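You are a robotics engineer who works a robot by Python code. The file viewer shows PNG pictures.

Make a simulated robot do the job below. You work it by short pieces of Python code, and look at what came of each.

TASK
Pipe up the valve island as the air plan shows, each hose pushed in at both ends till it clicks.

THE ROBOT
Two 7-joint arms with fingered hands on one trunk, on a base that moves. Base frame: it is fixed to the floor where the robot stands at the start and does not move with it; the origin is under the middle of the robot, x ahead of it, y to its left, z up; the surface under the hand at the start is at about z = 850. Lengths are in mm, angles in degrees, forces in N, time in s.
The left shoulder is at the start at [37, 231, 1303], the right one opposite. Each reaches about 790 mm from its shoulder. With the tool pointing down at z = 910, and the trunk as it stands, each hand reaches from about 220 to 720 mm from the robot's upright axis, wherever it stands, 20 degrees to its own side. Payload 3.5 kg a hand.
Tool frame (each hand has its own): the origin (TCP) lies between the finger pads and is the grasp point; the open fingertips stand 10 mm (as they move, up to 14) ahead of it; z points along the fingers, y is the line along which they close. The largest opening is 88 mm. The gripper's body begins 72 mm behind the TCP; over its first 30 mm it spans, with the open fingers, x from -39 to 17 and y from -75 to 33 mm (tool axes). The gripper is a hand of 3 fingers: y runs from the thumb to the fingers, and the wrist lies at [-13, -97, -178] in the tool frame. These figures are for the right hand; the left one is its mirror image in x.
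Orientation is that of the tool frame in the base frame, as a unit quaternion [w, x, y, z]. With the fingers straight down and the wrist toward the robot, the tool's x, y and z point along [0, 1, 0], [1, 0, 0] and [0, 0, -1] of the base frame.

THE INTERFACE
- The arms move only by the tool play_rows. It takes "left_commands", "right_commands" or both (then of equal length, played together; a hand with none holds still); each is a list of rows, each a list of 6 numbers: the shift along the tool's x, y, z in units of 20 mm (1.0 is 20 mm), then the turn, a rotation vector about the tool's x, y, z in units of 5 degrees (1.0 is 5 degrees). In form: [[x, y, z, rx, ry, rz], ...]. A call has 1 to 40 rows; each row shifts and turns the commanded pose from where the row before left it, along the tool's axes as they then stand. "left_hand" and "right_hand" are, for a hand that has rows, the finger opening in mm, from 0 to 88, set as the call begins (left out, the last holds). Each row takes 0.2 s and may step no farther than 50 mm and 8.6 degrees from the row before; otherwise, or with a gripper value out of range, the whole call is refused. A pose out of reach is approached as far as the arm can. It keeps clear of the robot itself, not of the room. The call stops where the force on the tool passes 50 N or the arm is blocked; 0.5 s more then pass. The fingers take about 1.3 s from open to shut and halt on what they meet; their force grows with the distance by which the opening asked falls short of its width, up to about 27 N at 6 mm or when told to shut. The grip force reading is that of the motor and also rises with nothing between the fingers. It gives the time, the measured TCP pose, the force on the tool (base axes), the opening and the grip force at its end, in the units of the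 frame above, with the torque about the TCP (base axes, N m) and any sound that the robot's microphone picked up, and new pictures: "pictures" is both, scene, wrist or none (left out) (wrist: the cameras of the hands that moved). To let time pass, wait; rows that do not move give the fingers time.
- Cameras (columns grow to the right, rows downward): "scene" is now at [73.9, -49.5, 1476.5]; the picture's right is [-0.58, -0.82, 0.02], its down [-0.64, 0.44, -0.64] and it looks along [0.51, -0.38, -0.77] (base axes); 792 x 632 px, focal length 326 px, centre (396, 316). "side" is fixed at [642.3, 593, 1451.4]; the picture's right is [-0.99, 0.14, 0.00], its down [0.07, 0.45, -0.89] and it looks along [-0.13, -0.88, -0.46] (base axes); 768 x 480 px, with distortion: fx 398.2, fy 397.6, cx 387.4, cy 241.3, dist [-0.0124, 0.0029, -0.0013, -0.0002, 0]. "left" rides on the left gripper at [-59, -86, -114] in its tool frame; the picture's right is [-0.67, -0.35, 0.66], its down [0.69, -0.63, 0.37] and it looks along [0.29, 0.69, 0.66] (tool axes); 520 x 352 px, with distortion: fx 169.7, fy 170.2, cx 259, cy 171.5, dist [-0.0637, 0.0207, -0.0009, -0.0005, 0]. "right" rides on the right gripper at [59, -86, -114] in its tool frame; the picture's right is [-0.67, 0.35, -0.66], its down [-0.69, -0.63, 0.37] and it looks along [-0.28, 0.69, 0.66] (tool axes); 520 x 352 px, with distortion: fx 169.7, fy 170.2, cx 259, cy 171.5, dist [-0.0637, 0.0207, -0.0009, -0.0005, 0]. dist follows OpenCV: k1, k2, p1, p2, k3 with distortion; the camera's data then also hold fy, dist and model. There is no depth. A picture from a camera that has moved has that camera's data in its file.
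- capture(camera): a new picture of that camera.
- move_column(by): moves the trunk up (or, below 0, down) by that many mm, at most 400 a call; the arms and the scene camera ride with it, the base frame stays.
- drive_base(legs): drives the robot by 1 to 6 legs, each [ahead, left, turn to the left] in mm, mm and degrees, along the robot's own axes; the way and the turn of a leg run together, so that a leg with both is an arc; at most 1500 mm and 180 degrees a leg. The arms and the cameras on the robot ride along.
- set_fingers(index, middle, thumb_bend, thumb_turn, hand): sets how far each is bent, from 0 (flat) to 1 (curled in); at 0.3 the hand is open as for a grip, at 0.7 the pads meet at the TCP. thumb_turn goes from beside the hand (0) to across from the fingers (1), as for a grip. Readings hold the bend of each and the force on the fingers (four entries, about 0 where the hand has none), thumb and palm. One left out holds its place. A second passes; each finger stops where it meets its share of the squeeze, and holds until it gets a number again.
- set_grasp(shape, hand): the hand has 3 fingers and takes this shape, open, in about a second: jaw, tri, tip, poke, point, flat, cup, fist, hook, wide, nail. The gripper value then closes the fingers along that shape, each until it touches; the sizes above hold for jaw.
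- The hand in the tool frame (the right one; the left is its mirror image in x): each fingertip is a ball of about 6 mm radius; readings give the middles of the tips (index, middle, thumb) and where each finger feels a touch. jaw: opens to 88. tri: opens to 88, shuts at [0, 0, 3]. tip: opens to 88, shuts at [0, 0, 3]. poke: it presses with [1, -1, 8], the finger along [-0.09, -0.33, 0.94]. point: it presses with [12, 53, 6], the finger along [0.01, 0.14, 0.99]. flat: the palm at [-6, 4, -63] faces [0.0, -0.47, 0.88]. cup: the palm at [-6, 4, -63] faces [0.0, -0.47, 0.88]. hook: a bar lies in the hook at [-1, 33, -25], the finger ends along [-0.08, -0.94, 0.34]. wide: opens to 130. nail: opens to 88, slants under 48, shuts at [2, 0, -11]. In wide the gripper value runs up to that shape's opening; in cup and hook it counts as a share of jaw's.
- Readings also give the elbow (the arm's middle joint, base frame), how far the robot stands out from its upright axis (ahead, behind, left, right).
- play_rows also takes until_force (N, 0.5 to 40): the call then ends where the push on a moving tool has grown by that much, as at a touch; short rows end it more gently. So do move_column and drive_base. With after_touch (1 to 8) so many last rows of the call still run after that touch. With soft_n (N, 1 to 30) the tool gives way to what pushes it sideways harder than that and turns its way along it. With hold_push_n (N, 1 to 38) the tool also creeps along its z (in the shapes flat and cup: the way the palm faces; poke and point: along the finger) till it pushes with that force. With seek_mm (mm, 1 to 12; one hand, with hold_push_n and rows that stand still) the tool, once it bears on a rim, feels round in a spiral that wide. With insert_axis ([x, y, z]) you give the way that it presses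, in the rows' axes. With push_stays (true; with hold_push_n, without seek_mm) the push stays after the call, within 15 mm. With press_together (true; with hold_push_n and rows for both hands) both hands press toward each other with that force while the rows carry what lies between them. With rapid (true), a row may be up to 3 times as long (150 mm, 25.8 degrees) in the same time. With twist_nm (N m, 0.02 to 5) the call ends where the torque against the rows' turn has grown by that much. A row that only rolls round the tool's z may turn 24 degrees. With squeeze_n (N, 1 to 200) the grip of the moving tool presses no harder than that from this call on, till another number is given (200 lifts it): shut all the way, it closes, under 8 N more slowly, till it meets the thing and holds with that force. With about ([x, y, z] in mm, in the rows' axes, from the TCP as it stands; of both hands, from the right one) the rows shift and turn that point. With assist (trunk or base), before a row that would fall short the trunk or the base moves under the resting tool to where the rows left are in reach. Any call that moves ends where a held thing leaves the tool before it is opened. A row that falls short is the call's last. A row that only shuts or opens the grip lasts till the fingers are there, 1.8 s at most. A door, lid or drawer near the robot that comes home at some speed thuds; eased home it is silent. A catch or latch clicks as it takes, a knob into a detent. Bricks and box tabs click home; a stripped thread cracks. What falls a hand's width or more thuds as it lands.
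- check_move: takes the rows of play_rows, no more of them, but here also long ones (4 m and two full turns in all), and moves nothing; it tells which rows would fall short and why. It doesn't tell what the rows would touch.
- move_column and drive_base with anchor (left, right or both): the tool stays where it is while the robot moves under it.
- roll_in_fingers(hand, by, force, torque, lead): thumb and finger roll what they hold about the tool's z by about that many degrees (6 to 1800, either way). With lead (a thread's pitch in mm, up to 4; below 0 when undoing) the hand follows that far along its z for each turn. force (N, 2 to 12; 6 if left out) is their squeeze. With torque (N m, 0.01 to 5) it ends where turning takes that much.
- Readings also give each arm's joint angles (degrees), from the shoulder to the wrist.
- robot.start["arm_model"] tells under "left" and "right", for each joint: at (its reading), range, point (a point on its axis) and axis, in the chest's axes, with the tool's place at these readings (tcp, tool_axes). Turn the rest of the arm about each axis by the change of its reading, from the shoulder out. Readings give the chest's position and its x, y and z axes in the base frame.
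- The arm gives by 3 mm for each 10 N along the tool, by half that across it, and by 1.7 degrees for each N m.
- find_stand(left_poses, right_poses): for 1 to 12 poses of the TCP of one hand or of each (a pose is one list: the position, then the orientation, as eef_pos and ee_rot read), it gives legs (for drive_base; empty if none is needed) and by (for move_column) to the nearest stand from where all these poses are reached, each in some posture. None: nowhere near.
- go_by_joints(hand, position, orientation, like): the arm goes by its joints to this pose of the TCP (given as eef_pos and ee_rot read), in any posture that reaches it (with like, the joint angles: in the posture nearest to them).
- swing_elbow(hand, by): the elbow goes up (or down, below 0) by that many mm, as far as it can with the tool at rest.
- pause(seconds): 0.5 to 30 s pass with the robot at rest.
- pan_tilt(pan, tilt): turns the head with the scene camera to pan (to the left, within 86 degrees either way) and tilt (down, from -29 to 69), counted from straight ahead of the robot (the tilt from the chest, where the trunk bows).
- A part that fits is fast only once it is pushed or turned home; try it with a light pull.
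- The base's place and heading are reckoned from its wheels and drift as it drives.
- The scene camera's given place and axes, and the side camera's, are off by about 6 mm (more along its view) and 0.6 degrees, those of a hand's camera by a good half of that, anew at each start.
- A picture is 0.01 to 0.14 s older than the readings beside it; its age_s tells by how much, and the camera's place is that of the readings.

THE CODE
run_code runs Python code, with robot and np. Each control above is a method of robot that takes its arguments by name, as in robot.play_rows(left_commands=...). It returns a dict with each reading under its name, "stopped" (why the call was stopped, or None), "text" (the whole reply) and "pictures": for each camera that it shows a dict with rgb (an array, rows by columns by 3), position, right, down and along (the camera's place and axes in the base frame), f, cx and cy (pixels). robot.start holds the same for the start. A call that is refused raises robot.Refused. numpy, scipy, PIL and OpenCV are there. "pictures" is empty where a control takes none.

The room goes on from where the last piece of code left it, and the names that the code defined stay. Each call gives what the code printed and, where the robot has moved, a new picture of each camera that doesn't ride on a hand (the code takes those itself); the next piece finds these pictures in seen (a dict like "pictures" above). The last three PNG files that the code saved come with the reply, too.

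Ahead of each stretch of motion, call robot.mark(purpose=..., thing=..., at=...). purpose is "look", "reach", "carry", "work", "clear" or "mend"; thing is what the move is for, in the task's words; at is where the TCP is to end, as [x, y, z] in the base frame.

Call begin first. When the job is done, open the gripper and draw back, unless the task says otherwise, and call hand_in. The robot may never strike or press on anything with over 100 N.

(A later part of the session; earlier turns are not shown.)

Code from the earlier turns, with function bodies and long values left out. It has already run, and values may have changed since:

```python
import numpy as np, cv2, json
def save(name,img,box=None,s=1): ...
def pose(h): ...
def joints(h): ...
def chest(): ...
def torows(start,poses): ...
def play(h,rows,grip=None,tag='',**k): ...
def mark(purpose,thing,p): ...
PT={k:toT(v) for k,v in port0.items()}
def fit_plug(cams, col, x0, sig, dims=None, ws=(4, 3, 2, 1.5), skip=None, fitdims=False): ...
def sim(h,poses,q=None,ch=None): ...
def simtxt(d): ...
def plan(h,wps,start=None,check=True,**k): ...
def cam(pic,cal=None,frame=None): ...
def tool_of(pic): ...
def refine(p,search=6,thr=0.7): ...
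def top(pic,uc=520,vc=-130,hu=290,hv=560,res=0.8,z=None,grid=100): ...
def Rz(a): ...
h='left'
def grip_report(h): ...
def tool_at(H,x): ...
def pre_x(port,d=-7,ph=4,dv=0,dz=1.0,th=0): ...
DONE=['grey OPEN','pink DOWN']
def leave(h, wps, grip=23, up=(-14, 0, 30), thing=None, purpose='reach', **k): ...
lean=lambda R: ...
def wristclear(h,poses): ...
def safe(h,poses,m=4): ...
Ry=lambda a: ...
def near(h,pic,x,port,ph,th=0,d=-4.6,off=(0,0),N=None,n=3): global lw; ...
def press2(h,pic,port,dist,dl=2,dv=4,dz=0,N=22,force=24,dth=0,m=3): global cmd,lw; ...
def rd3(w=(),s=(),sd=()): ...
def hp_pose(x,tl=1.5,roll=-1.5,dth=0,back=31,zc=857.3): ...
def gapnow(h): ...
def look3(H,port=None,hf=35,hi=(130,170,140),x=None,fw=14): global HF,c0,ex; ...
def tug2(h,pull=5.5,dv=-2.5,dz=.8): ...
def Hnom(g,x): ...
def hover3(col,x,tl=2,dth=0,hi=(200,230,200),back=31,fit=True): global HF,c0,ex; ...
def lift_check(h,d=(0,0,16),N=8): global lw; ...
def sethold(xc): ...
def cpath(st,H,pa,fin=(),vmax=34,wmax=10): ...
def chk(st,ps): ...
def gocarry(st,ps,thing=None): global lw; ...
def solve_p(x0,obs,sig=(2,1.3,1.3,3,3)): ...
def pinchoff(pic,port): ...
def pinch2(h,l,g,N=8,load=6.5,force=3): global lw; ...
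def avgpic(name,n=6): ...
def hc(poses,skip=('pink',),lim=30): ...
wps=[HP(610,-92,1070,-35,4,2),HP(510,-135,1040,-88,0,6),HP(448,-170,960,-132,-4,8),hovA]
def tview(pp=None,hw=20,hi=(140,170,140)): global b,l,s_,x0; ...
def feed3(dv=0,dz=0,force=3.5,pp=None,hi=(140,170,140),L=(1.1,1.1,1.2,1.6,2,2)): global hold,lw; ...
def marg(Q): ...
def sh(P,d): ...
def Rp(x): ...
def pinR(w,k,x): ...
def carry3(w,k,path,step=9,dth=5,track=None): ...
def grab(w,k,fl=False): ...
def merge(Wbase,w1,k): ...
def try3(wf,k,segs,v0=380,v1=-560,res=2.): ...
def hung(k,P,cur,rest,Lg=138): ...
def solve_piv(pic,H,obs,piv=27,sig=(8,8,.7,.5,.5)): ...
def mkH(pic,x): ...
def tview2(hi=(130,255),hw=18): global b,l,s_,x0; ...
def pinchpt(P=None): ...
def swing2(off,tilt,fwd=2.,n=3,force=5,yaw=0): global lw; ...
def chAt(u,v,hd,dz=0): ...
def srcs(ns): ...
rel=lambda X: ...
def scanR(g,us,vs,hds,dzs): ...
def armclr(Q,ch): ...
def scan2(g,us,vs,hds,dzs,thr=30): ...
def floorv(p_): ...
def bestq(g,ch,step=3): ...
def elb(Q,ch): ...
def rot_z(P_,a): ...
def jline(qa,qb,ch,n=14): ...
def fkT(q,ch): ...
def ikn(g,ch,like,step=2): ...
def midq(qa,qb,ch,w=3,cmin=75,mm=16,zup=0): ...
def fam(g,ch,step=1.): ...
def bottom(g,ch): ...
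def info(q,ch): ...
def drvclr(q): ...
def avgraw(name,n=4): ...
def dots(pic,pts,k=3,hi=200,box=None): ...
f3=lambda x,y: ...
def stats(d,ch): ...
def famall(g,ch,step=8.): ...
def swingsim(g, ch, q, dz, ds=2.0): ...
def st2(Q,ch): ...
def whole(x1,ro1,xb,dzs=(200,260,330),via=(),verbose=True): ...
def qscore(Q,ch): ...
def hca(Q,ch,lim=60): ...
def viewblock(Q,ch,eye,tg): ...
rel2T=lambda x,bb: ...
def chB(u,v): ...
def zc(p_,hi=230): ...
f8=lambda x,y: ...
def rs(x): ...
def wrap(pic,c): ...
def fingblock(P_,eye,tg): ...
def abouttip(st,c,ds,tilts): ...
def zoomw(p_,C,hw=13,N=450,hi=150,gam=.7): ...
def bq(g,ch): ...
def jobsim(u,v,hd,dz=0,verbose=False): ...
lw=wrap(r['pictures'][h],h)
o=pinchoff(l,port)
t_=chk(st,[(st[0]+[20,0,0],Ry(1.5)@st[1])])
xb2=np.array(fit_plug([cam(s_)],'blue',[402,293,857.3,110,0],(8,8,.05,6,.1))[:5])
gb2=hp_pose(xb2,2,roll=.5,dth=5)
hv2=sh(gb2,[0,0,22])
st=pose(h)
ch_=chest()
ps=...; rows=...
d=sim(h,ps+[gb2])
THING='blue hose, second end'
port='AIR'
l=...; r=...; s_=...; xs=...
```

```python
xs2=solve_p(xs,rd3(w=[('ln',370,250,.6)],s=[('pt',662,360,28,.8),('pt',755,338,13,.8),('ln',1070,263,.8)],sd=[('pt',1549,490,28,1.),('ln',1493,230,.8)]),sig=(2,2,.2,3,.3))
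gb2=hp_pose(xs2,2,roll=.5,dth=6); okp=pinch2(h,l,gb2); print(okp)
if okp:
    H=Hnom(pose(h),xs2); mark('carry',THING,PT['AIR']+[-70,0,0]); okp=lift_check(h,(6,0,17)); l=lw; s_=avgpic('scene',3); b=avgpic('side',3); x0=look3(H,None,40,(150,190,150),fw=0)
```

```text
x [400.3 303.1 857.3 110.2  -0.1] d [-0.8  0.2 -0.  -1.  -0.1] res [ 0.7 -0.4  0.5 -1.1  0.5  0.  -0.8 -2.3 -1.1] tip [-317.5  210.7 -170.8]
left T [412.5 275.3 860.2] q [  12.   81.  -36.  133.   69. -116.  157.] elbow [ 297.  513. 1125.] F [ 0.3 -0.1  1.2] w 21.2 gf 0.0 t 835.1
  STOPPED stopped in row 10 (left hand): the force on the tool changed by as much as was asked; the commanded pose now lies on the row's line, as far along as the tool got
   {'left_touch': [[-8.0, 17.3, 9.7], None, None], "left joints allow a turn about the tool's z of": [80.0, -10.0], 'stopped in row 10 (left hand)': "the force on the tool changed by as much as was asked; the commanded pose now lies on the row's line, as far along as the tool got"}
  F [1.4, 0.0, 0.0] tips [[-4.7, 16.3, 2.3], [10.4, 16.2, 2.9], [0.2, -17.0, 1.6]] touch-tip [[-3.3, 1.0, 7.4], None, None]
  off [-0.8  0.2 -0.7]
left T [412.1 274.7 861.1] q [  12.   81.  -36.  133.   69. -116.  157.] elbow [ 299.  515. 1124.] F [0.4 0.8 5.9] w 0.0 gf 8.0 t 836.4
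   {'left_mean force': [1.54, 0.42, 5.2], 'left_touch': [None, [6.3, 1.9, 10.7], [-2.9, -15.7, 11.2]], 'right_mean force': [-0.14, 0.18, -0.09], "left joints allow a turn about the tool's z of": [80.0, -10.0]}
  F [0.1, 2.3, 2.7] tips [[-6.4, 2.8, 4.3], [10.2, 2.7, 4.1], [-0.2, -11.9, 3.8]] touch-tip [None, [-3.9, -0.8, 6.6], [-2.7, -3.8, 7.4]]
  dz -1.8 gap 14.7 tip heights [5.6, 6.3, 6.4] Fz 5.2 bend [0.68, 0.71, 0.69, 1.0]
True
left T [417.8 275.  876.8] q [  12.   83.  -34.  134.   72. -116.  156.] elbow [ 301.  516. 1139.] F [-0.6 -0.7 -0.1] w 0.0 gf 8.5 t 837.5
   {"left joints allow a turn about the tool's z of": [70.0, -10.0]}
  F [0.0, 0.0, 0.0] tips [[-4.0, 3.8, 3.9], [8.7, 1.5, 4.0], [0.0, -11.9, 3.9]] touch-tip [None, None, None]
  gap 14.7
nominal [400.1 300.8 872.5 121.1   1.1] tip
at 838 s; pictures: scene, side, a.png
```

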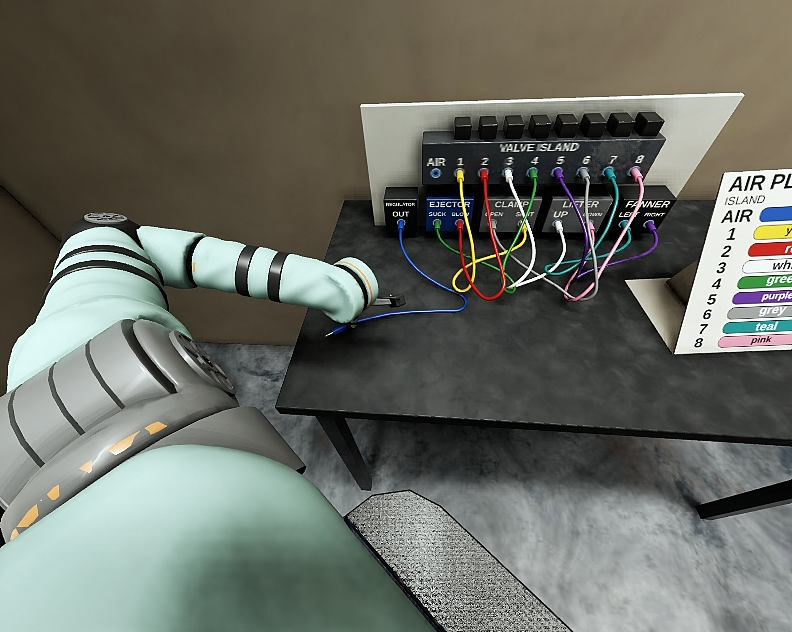

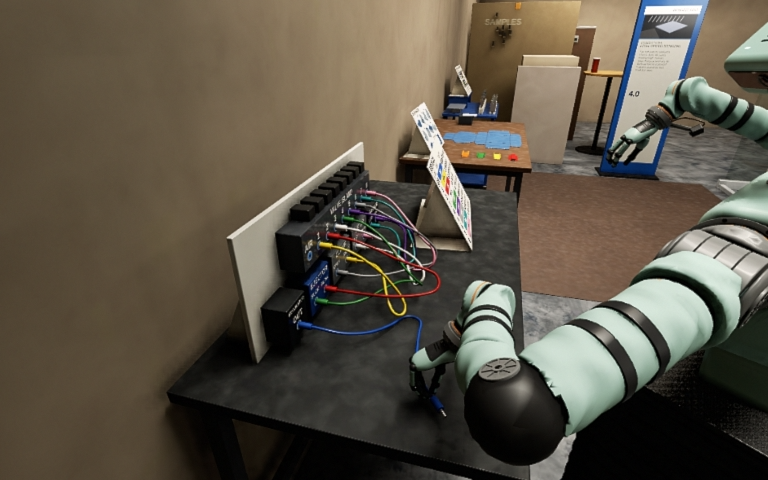

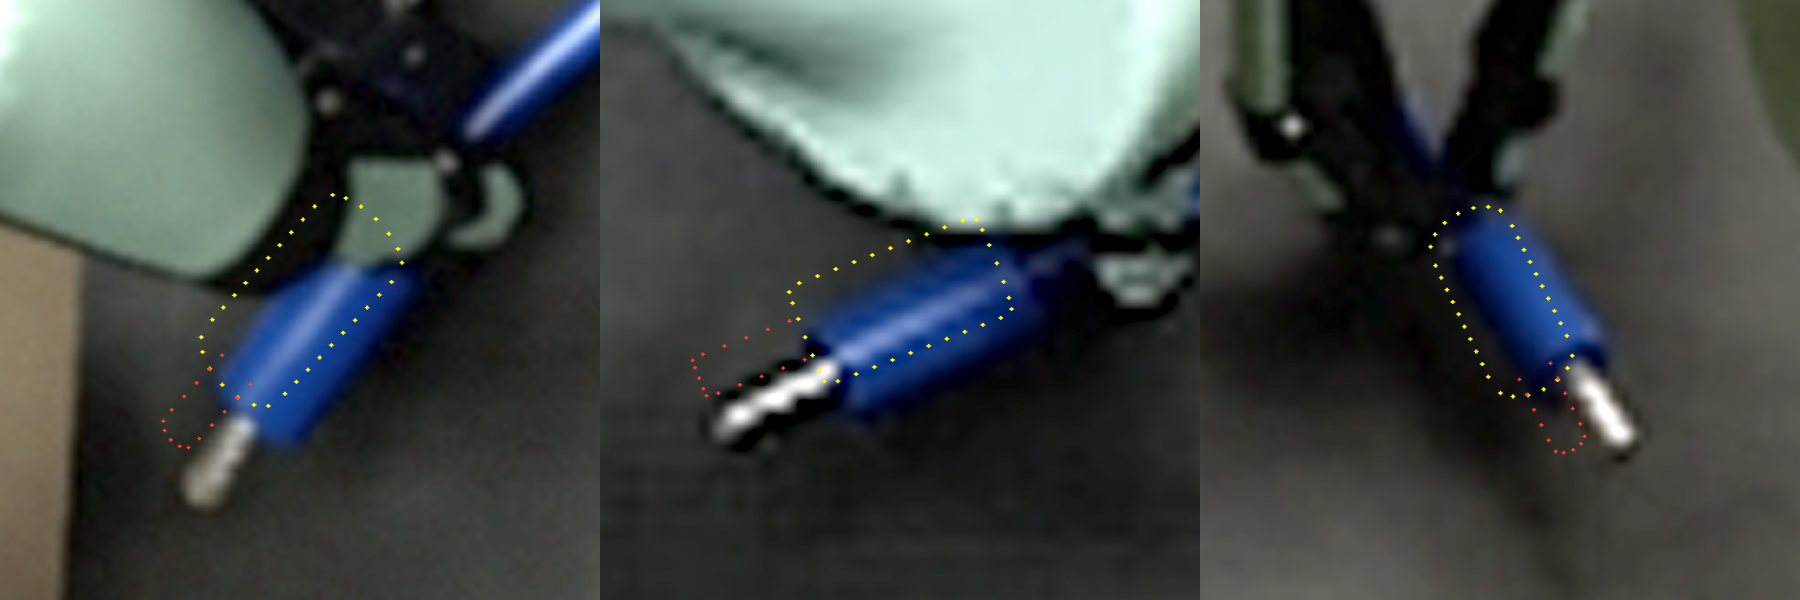

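```python
xc=solve_p(x0,rd3(w=[('pt',198,492,28,.6),('pt',252,415,13,.6)],s=[('pt',722,430,28,.9),('pt',833,372,13,.9)],sd=[('pt',1624,442,28,.9),('pt',1578,368,13,1.)]),sig=(2.5,2,2,5,4))
H,st=sethold(xc)
print(xc)
ps,ok=cpath(st,H,[(445,275,925,85,1),(570,165,1030,22,4),pre_x('AIR',d=-15,ph=5,dz=-2)],fin=[pre_x('AIR',d=18,ph=6)],vmax=30,wmax=9)
print(ok,len(ps))
import inspect
```

```text
x [394.7 299.1 872.6 127.7  -1.3] d [-5.4 -1.7  0.1  6.7 -2.3] res [ 0.3 -0.2  1.1 -0.7 -1.4  0.5 -2.6  1.  -0.3 -1.1 -0.5 -1.2] tip [-330.6  202.5 -156. ]
hold [ 32.3 -11.3   5. ] [ 1.  -0.2  0.1]
[394.7 299.1 872.6 127.7  -1.3]
18 err 0.000 arm 103(row 18) hand 21 self 184 limit 8 q4min 36 q6min 55 dq 18 end [70, 56, -31, 36, 124, -101, -48] lean 8.5
  clear (39, 'table', 6) wrist 94.6 
True 18
at 838 s; pictures: none, as the robot has not moved
```

```python
print(chk(st,ps+[tool_at(H,pre_x('AIR',d=22,ph=6))]))
for p,R in ps: print(p.round(0), end=' ')
```

```text
every row is in reach
left fingertips at the last pose, as now bent (base frame): [[661.0, -170.0, 1020.0], [673.0, -176.0, 1023.0], [673.0, -160.0, 1022.0]]
[420. 273. 878.] [423. 269. 884.] [429. 263. 895.] [434. 256. 905.] [440. 249. 915.] [447. 241. 926.] [457. 230. 939.] [469. 218. 952.] [482. 206. 966.] [494. 193. 980.] [507. 180. 994.] [ 520.  168. 1008.] [ 535.  155. 1021.] [ 557.  143. 1027.] [ 583.  132. 1027.] [ 610.  122. 1025.] [ 626.  116. 1024.] [ 631.  114. 1023.]
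at 838 s; pictures: scene, side
```

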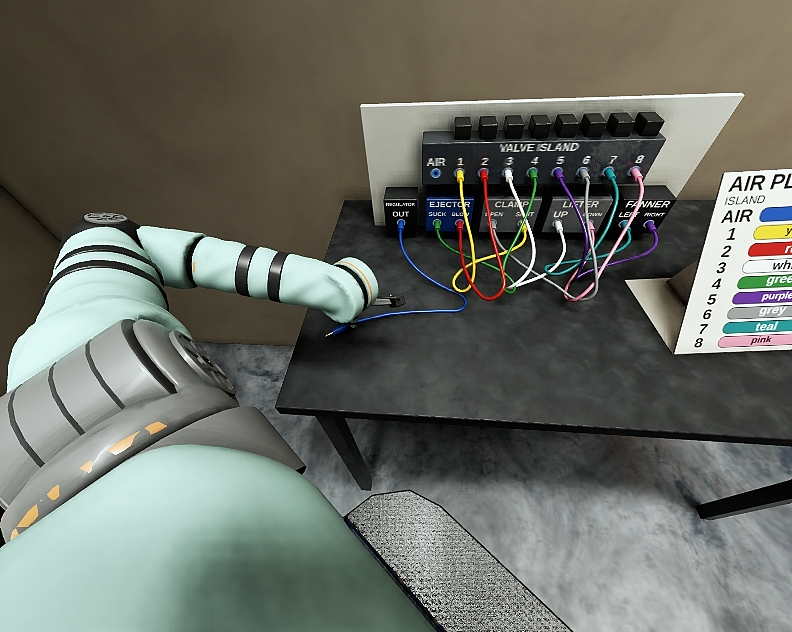

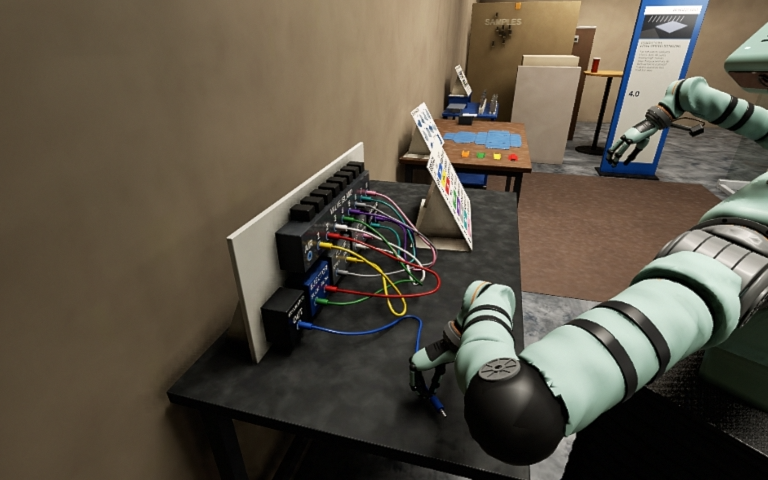

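```python
gocarry(st,ps)
l=avgpic('left',3); s_=avgpic('scene',3); b=avgpic('side',3); x0=look3(H,port,32,(130,170,140))
print(x0, joints(h))
```

```text
left T [ 630.9  114.9 1021.8] q [ 61.  63. -30.  56. 127. -97. -38.] elbow [ 391.  352. 1154.] F [ 0.8  0.2 -1. ] w 0.0 gf 7.7 t 841.9
   {"left joints allow a turn about the tool's z of": [30.0, -160.0]}
  F [0.0, 0.1, 0.0] tips [[-4.0, 3.8, 3.9], [9.2, 1.2, 3.9], [0.0, -11.9, 3.9]] touch-tip [None, None, None]
  gap 14.6 None
nominal [ 664.4  119.3 1023.     0.1    5.3] tip [-15.8   0.6  -2.4]
[ 664.4  119.3 1023.     0.1    5.3] [ 61.   62.6 -30.4  56.2 126.6 -96.7 -38.1]
at 843 s; pictures: scene, side, a.png
```

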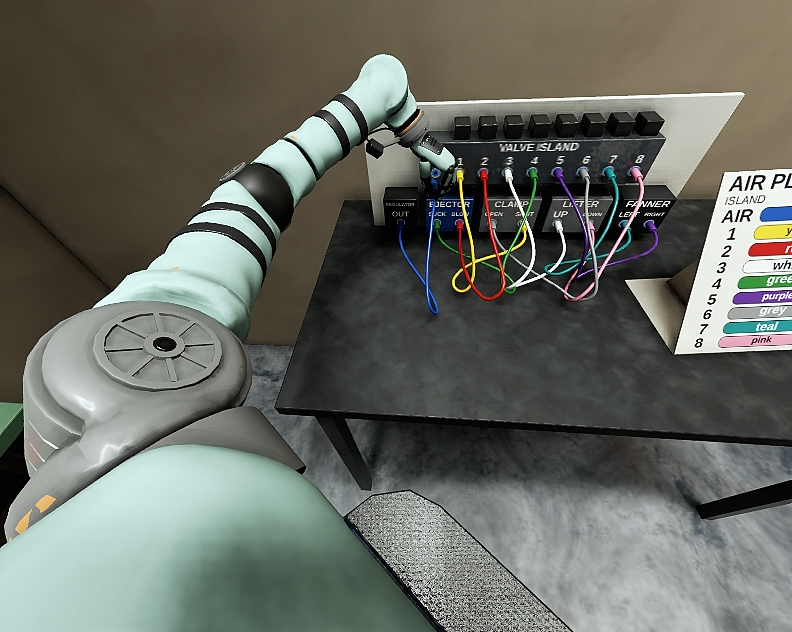

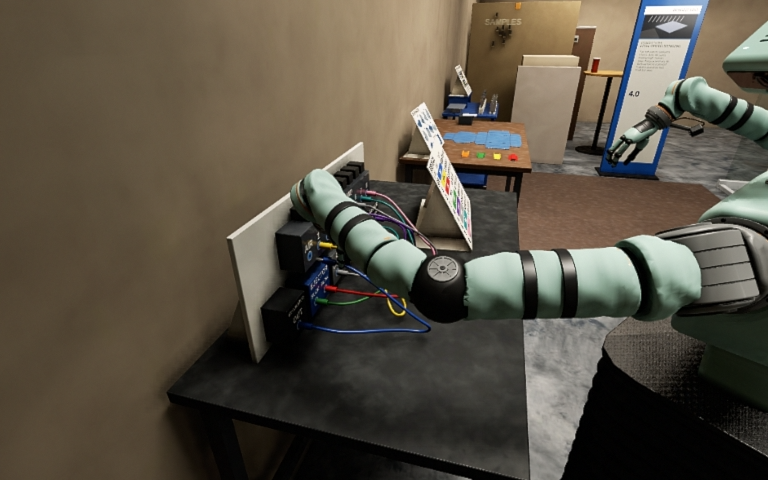

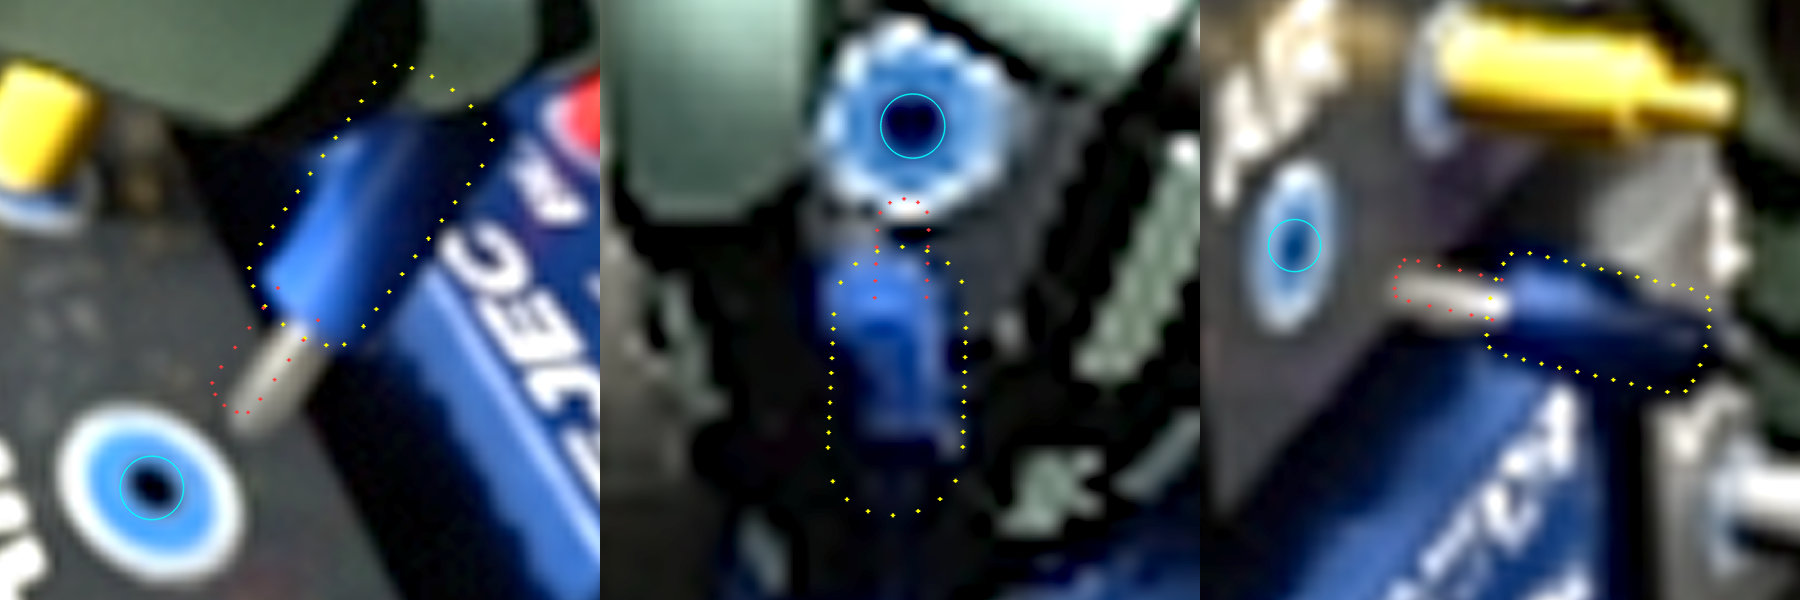

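```python
xp_=solve_p(x0,rd3(w=[('pt',241,421,28,.6),('pt',303,330,13,.7)],s=[('pt',884,292,13,1.5)],sd=[('pt',1397,286,28,.7),('pt',1497,304,13,.9)]),sig=(2.5,2.5,2,5,4))
```

```text
x [ 664.7  122.2 1024.5    1.     3.6] d [ 0.3  2.9  1.5  0.9 -1.7] res [-0.4 -0.2  0.7 -1.8 -1.   0.2 -1.5 -0.1 -0.3  0.2] tip [-15.5   4.   -1.8]
at 843 s; pictures: none, as the robot has not moved
```

```python
xp_=solve_p(x0,rd3(w=[('pt',241,421,28,.6),('pt',303,330,13,.7)],s=[('ln',886,300,.7),('ln',888,400,.9)],sd=[('pt',1397,286,28,.7),('pt',1497,304,13,.9)]),sig=(2.5,2.5,2,5,4))
```

```text
x [ 665.3  120.7 1023.8    2.9    3.8] d [ 0.9  1.4  0.8  2.8 -1.5] res [-0.4 -0.3  0.4 -2.4  0.9  0.3 -1.8  0.1 -0.4  0.1] tip [-14.9   3.4  -2.3]
at 843 s; pictures: none, as the robot has not moved
```

```python
xp_=solve_p(x0,rd3(w=[('pt',241,421,28,.6),('ln',303,335,.7)],s=[('ln',886,300,.6),('ln',888,400,.9)],sd=[('pt',1397,286,28,.7),('pt',1497,304,13,.9)]),sig=(2.5,2.5,2,5,4))
mark('work',THING,tool_at(H,pre_x('AIR',d=15))[0])
H=near(h,l,xp_,port,4,1,d=-4); tview(['AIR'],hi=(140,170,140))
```

```text
x [ 664.8  120.3 1022.9    4.     5.9] d [ 0.4  1.  -0.1  3.9  0.6] res [ 0.  -0.9 -1.2  0.8 -0.1 -1.1  0.3  0.2  0.6] tip [-15.5   3.6  -2.3]
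  clear (38, 'island', 3) wrist 88.4 
left T [ 642.5  114.5 1027.1] q [  66.   59.  -31.   45.  129. -103.  -42.] elbow [ 394.  321. 1163.] F [-0.3  0.3  0.2] w 0.0 gf 7.6 t 843.8
   {"left joints allow a turn about the tool's z of": [10.0, -170.0]}
  F [0.1, 0.0, 0.1] tips [[-4.0, 3.8, 3.9], [9.2, 1.2, 3.9], [0.0, -11.9, 3.9]] touch-tip [None, None, None]
model tip [-4.4  0.2 -0.1] [1.4 3.9]
at 844 s; pictures: scene, side, b.png
```

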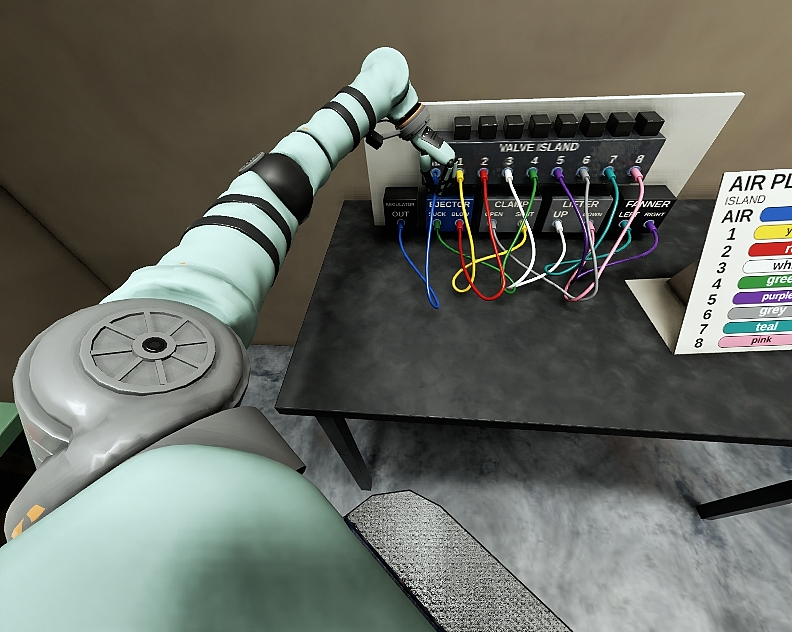

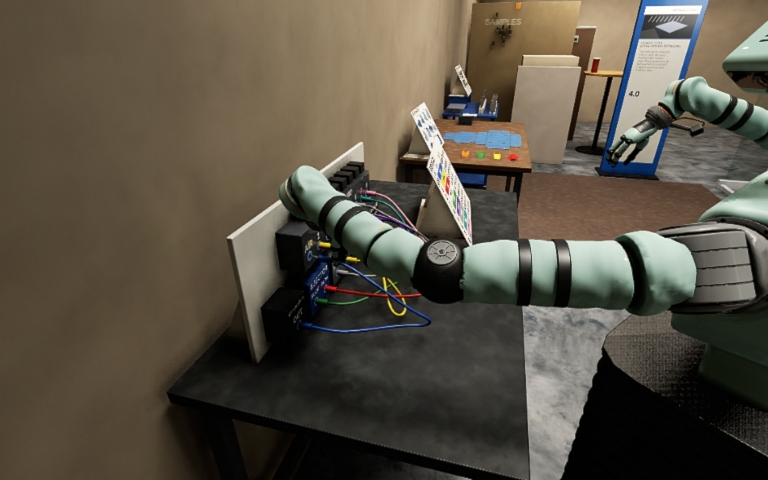

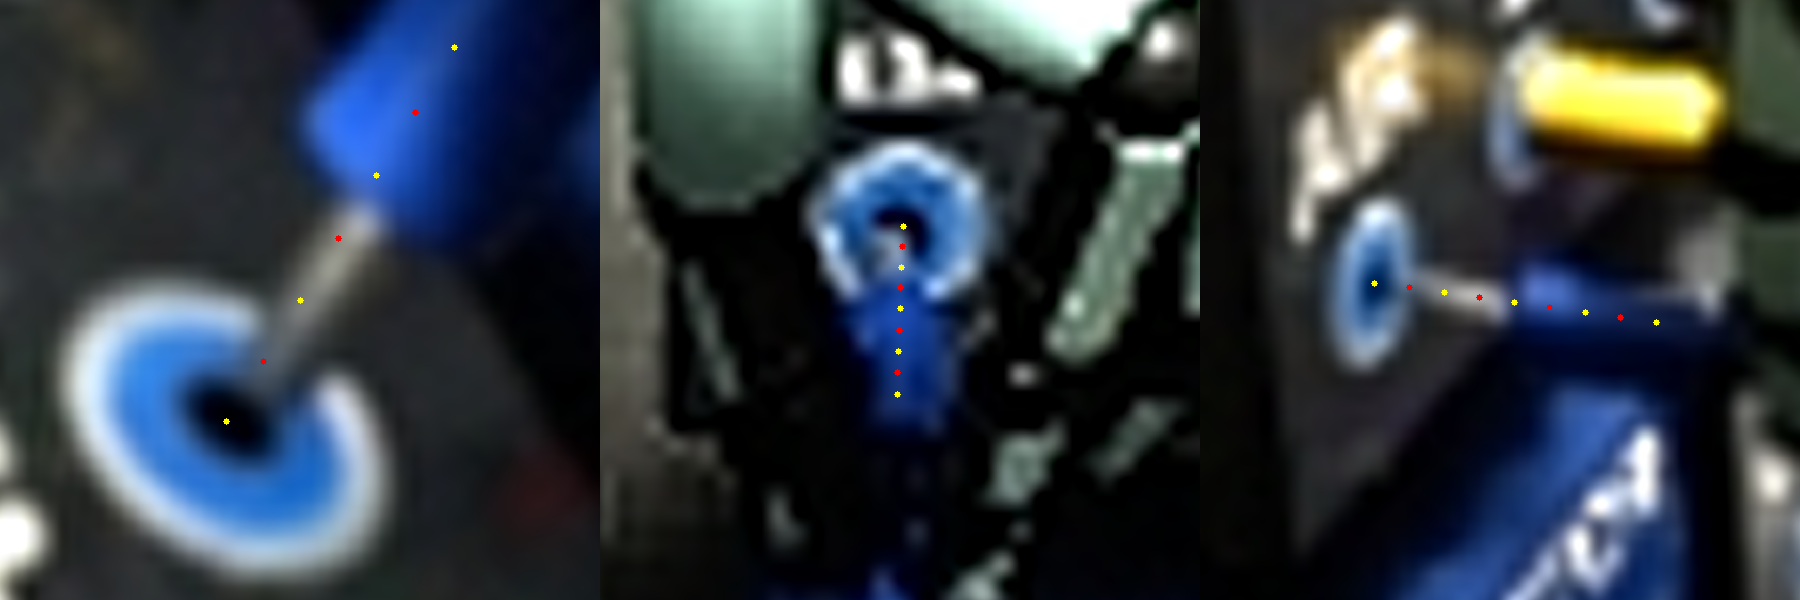

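```python
feed3(-1.0,-0.6,pp=['AIR'],L=(1.3,1.2,1.2,1.4,1.8,2,1.5))
o=pinchoff(l,port)
```

```text
left T [ 651.7  112.7 1027.1] q [  71.   56.  -32.   36.  128. -106.  -46.] elbow [ 396.  304. 1170.] F [-2.6  0.1 -0.5] w 0.0 gf 8.1 t 846.4
  STOPPED stopped in row 8 (left hand): the force on the tool changed by as much as was asked; the commanded pose now lies on the row's line, as far along as the tool got
   {"left joints allow a turn about the tool's z of": [0.0, -170.0], 'stopped in row 8 (left hand)': "the force on the tool changed by as much as was asked; the commanded pose now lies on the row's line, as far along as the tool got"}
  F [0.1, 0.0, 0.1] tips [[-4.0, 3.8, 3.9], [9.3, 2.5, 3.7], [0.0, -11.9, 3.9]] touch-tip [None, None, None]
model tip [ 6.1 -1.6 -0.2] [1.  3.8]
pinch-port [-54.4  -1.9  -4.6] axis in tool [ 1.  -0.2  0.1]
at 846 s; pictures: scene, side, b.png
```

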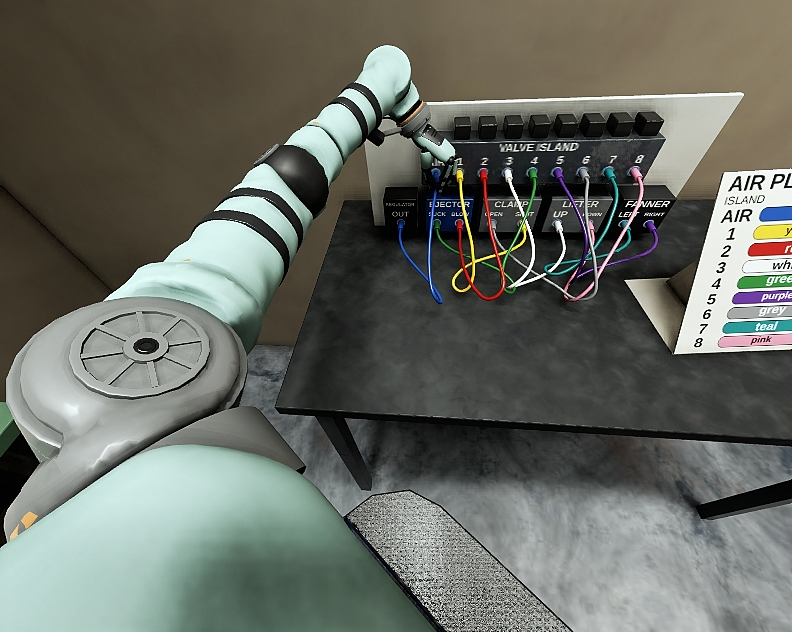

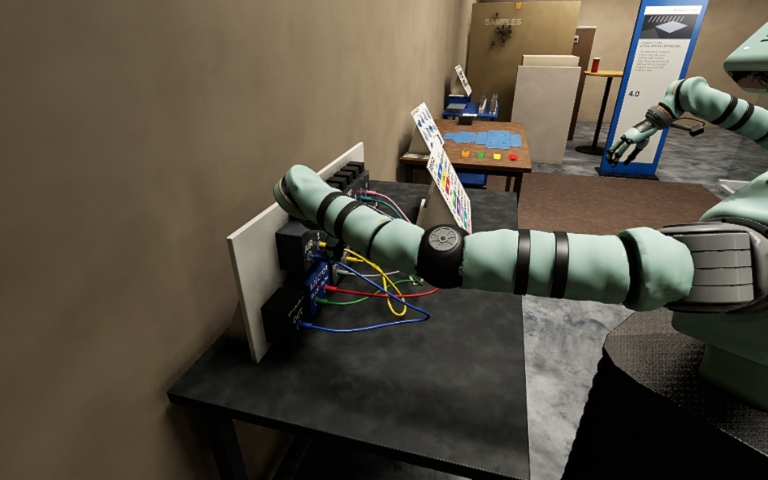

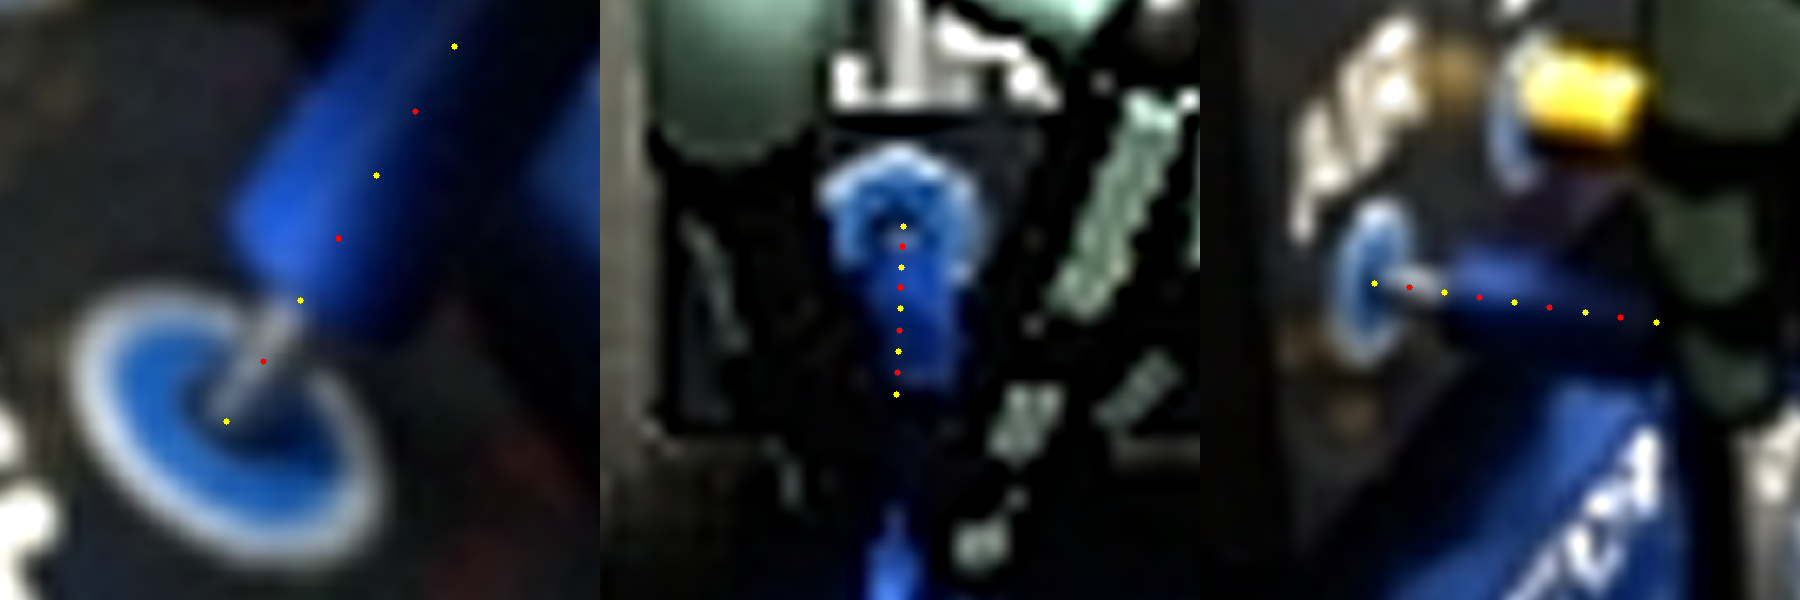

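```python
for tilt,yaw in [(3.5,2),(5,2),(5,0),(5,4)]:
    st,ps=swing2((1.8,2.2),tilt,fwd=2,n=3,yaw=yaw)
    e=ps[-1]; fin=[(e[0]+np.array([19*f,1,.3]),Ry(1.5*f)@e[1]) for f in (.25,.5,.75,1)]
    print(tilt,yaw,simtxt(sim(h,ps+fin)),'lean',round(lean(e[1]),1), 'wrist',round(wristclear(h,fin),1))
    print('  ',chk(st,ps+fin)[:200].split('\n')[0])
```

```text
wrist 91.2 {'yellow': (26, 12)}
3.5 2 err 0.000 arm 102(row 6) hand 18 self 253 limit 32 q4min 34 q6min 98 dq 3 end [71, 56, -31, 34, 123, -99, -51] lean 10.2 wrist 87.1
   every row is in reach
wrist 92.9 {'yellow': (26, 12)}
5 2 err 0.000 arm 105(row 6) hand 20 self 257 limit 36 q4min 38 q6min 96 dq 4 end [69, 57, -31, 38, 123, -97, -51] lean 11.7 wrist 88.3
   every row is in reach
wrist 91.7 {'yellow': (26, 12)}
5 0 err 0.000 arm 103(row 6) hand 19 self 255 limit 33 q4min 35 q6min 98 dq 4 end [70, 56, -30, 36, 124, -99, -53] lean 11.6 wrist 87.4
   every row is in reach
wrist 94.1 {'yellow': (26, 12)}
5 4 err 0.000 arm 107(row 0) hand 21 self 258 limit 37 q4min 40 q6min 95 dq 5 end [68, 58, -31, 41, 122, -96, -49] lean 11.7 wrist 89.1
   every row is in reach
at 846 s; pictures: scene, side
```

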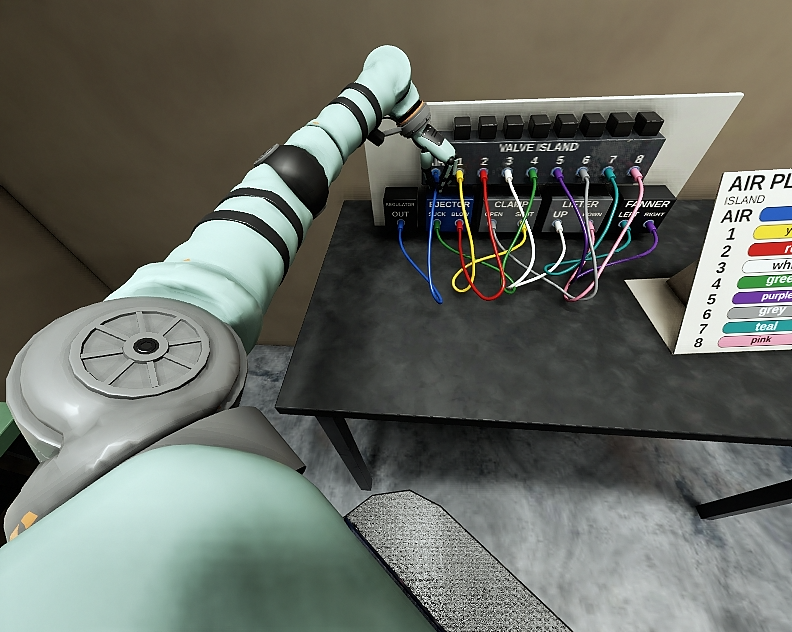

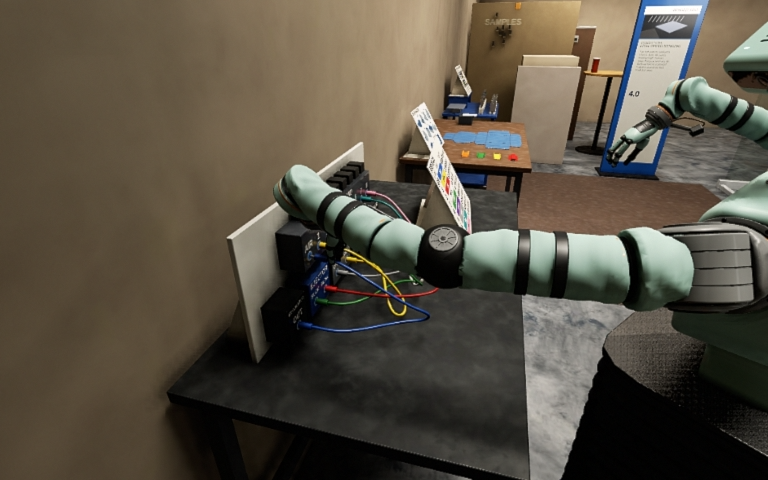

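```python
st,ps=swing2((1.8,2.2),3.5,fwd=2,n=3,yaw=2)
r=play(h,torows(st,ps),until_force=6,pictures='wrist'); l=wrap(r['pictures'][h],h); refine(l); grip_report(h)
o=pinchoff(l,port)
if abs(o[1])<2 and -4.5<o[2]<0.5 and gapnow(h)>12:
    hd=press2(h,l,port,19,dl=1.5,dv=1,dz=.3,N=27,force=20,m=2)
    tview(['AIR'],hi=(140,170,140))
else:
    lw=l; tview(['AIR'],hi=(140,170,140))
```

```text
wrist 91.2 {'yellow': (26, 12)}
left T [ 653.3  114.3 1029.2] q [ 66.  59. -30.  45. 126. -99. -44.] elbow [ 396.  328. 1163.] F [-4.3  0.  -1.9] w 0.0 gf 7.8 t 847.4
   {"left joints allow a turn about the tool's z of": [10.0, -170.0]}
  F [0.0, 0.0, 0.1] tips [[-4.0, 3.8, 3.9], [9.3, 2.5, 3.7], [0.0, -11.9, 3.9]] touch-tip [None, None, None]
pinch-port [-53.2  -0.5  -2.4] axis in tool [ 1.  -0.2  0.2]
  lean + 1.5 wrist 87.3 (20, 'island', 3)
left T [ 667.1  114.7 1031.7] q [  71.   56.  -31.   34.  124. -101.  -51.] elbow [ 398.  299. 1175.] F [-16.9  -1.    0.9] w 0.0 gf 27.0 t 849.4
   {'left_touch': [None, [13.2, -2.4, 6.4], None], "left joints allow a turn about the tool's z of": [0.0, -190.0], 'heard': 'snap'}
  F [0.0, 5.4, 0.0] tips [[-6.0, 4.9, 4.3], [10.2, -0.2, 4.6], [-2.0, -8.9, 4.4]] touch-tip [None, [3.0, -2.2, 1.8], None]
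heard snap F [-16.9  -1.    0.9] M [-11.  72.  10.] moved [14.6  0.5  2.6]
model tip [21.5  1.2  9.3] [2.8 8.4]
at 850 s; pictures: scene, side, b.png
```

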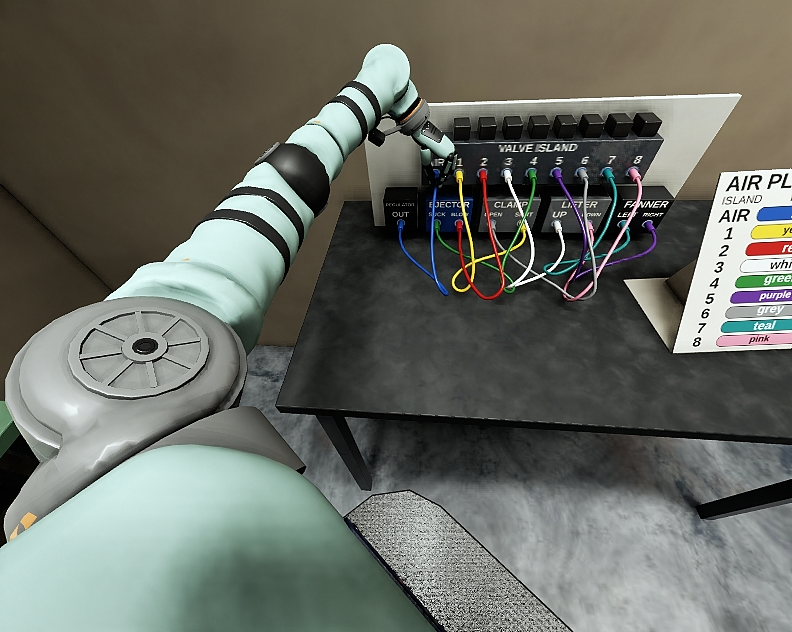

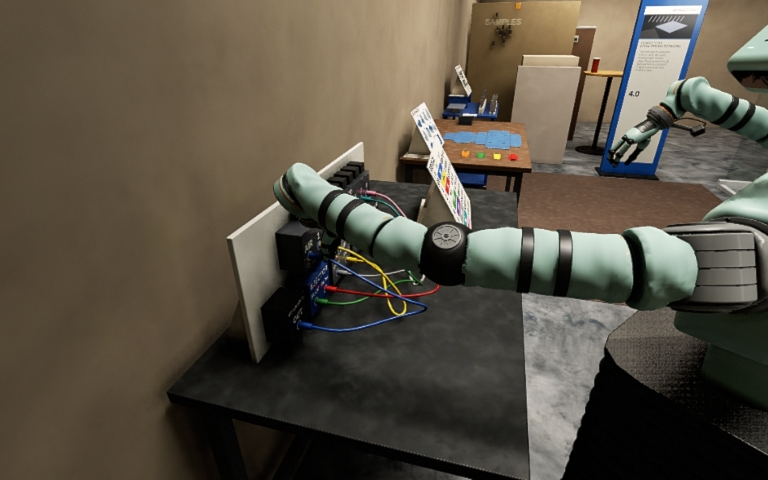

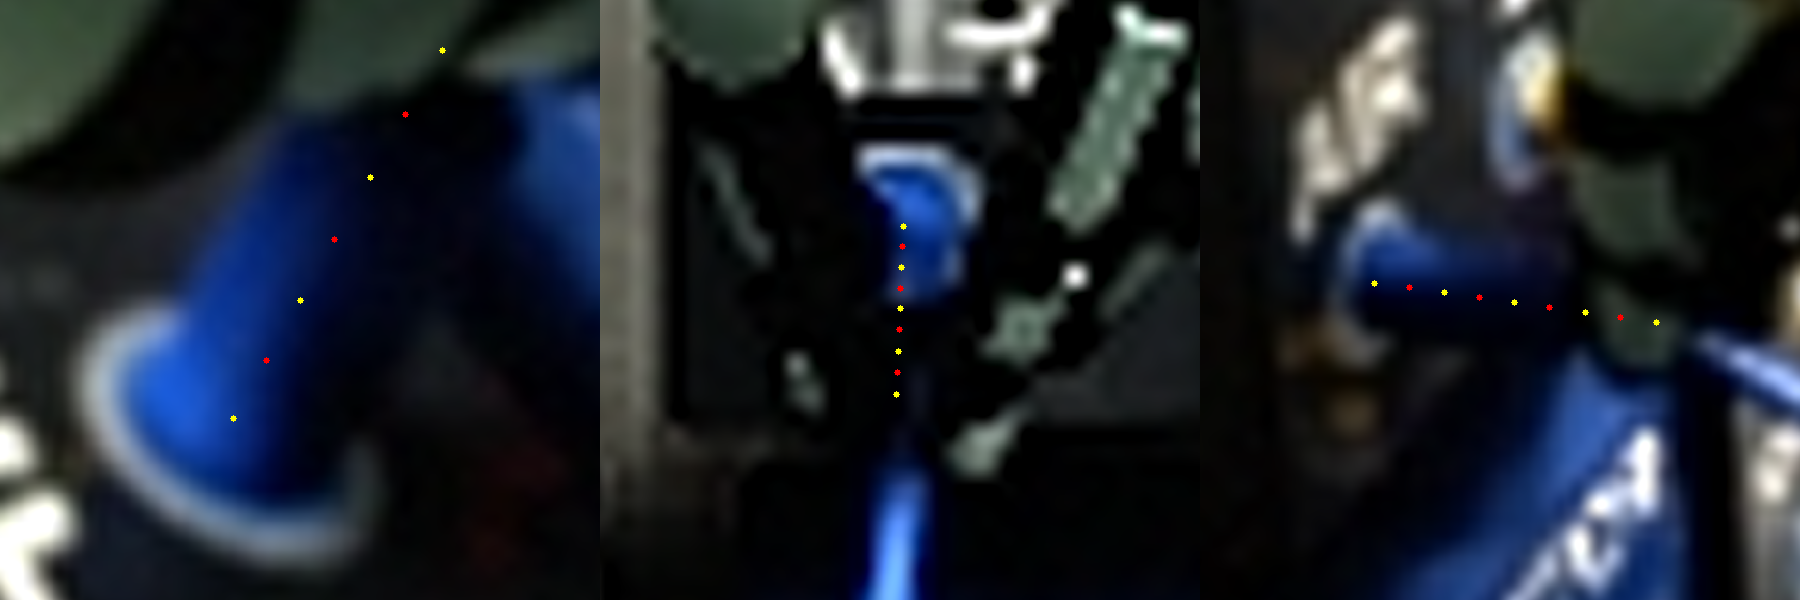

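```python
tug2(h,pull=4.5,dv=-1.2,dz=.3)
```

```text
left T [ 659.9  114.9 1029.8] q [ 66.  60. -30.  46. 124. -98. -46.] elbow [ 393.  329. 1161.] F [11.6 -1.1  4.1] w 0.0 gf 27.4 t 850.7
   {'left_mean force': [7.87, -4.38, 3.54], 'right_mean force': [0.14, 0.68, 0.14], "left joints allow a turn about the tool's z of": [10.0, -170.0]}
  pull [ 9.  -0.7  3.5] None
at 851 s; pictures: scene, side
```

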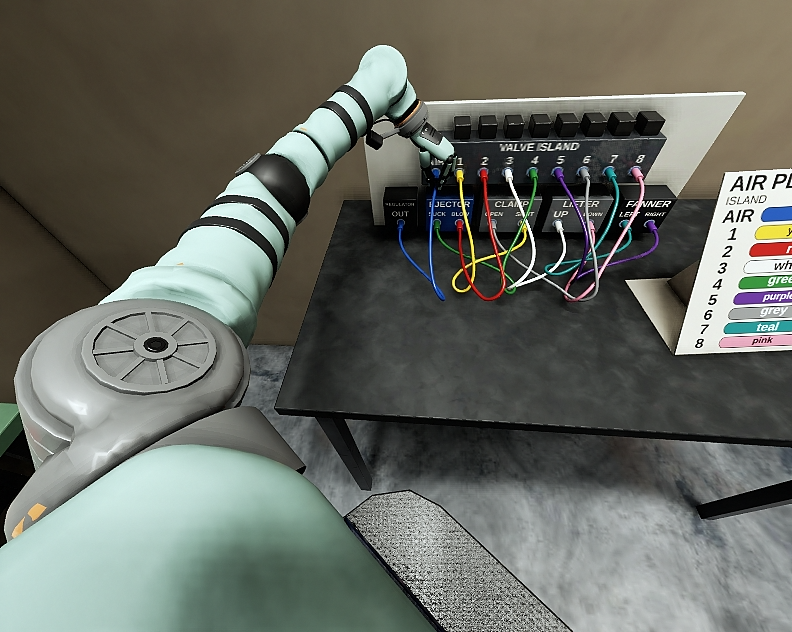

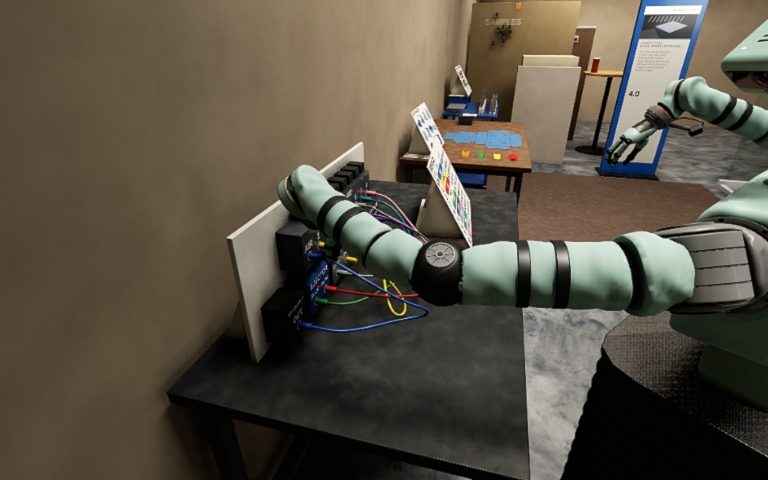

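```python
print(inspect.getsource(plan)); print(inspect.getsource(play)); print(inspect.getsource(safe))
st=pose(h)
wps=[(st[0]+np.array([-60,22,55.]),Rz(6)@st[1]),(np.array([440,270,1070.]),Rz(38)@st[1])]
rows,ps,ok=leave(h,wps,up=(-10,0,22))
print(len(rows),ok,simtxt(sim(h,ps)),safe(h,ps),hc(ps))
print(chk(st,ps))
```

```text
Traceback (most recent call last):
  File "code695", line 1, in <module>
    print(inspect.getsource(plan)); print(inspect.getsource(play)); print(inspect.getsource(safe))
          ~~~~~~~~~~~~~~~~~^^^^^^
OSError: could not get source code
at 851 s; pictures: none, as the robot has not moved
```

```python
st=pose(h)
wps=[(st[0]+np.array([-60,22,55.]),Rz(6)@st[1]),(np.array([440,270,1070.]),Rz(38)@st[1])]
rows,ps,ok=leave(h,wps,up=(-10,0,22))
print(len(rows),ok,simtxt(sim(h,ps)),safe(h,ps),hc(ps))
print(chk(st,ps))
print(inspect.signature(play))
for p,R in ps: print(p.round(0),end=' ')
```

```text
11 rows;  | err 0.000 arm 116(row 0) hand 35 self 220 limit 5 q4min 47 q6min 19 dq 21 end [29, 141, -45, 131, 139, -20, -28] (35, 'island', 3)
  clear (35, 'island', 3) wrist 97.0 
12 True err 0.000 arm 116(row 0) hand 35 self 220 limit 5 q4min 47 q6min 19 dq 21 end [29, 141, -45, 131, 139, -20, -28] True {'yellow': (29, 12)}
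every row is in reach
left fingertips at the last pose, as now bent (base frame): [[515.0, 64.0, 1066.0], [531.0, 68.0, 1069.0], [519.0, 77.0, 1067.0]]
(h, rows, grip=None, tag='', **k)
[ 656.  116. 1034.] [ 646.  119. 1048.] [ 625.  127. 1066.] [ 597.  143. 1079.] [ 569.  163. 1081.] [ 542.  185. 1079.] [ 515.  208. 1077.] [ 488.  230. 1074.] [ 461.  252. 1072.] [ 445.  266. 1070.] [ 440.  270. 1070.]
at 851 s; pictures: scene, side
```

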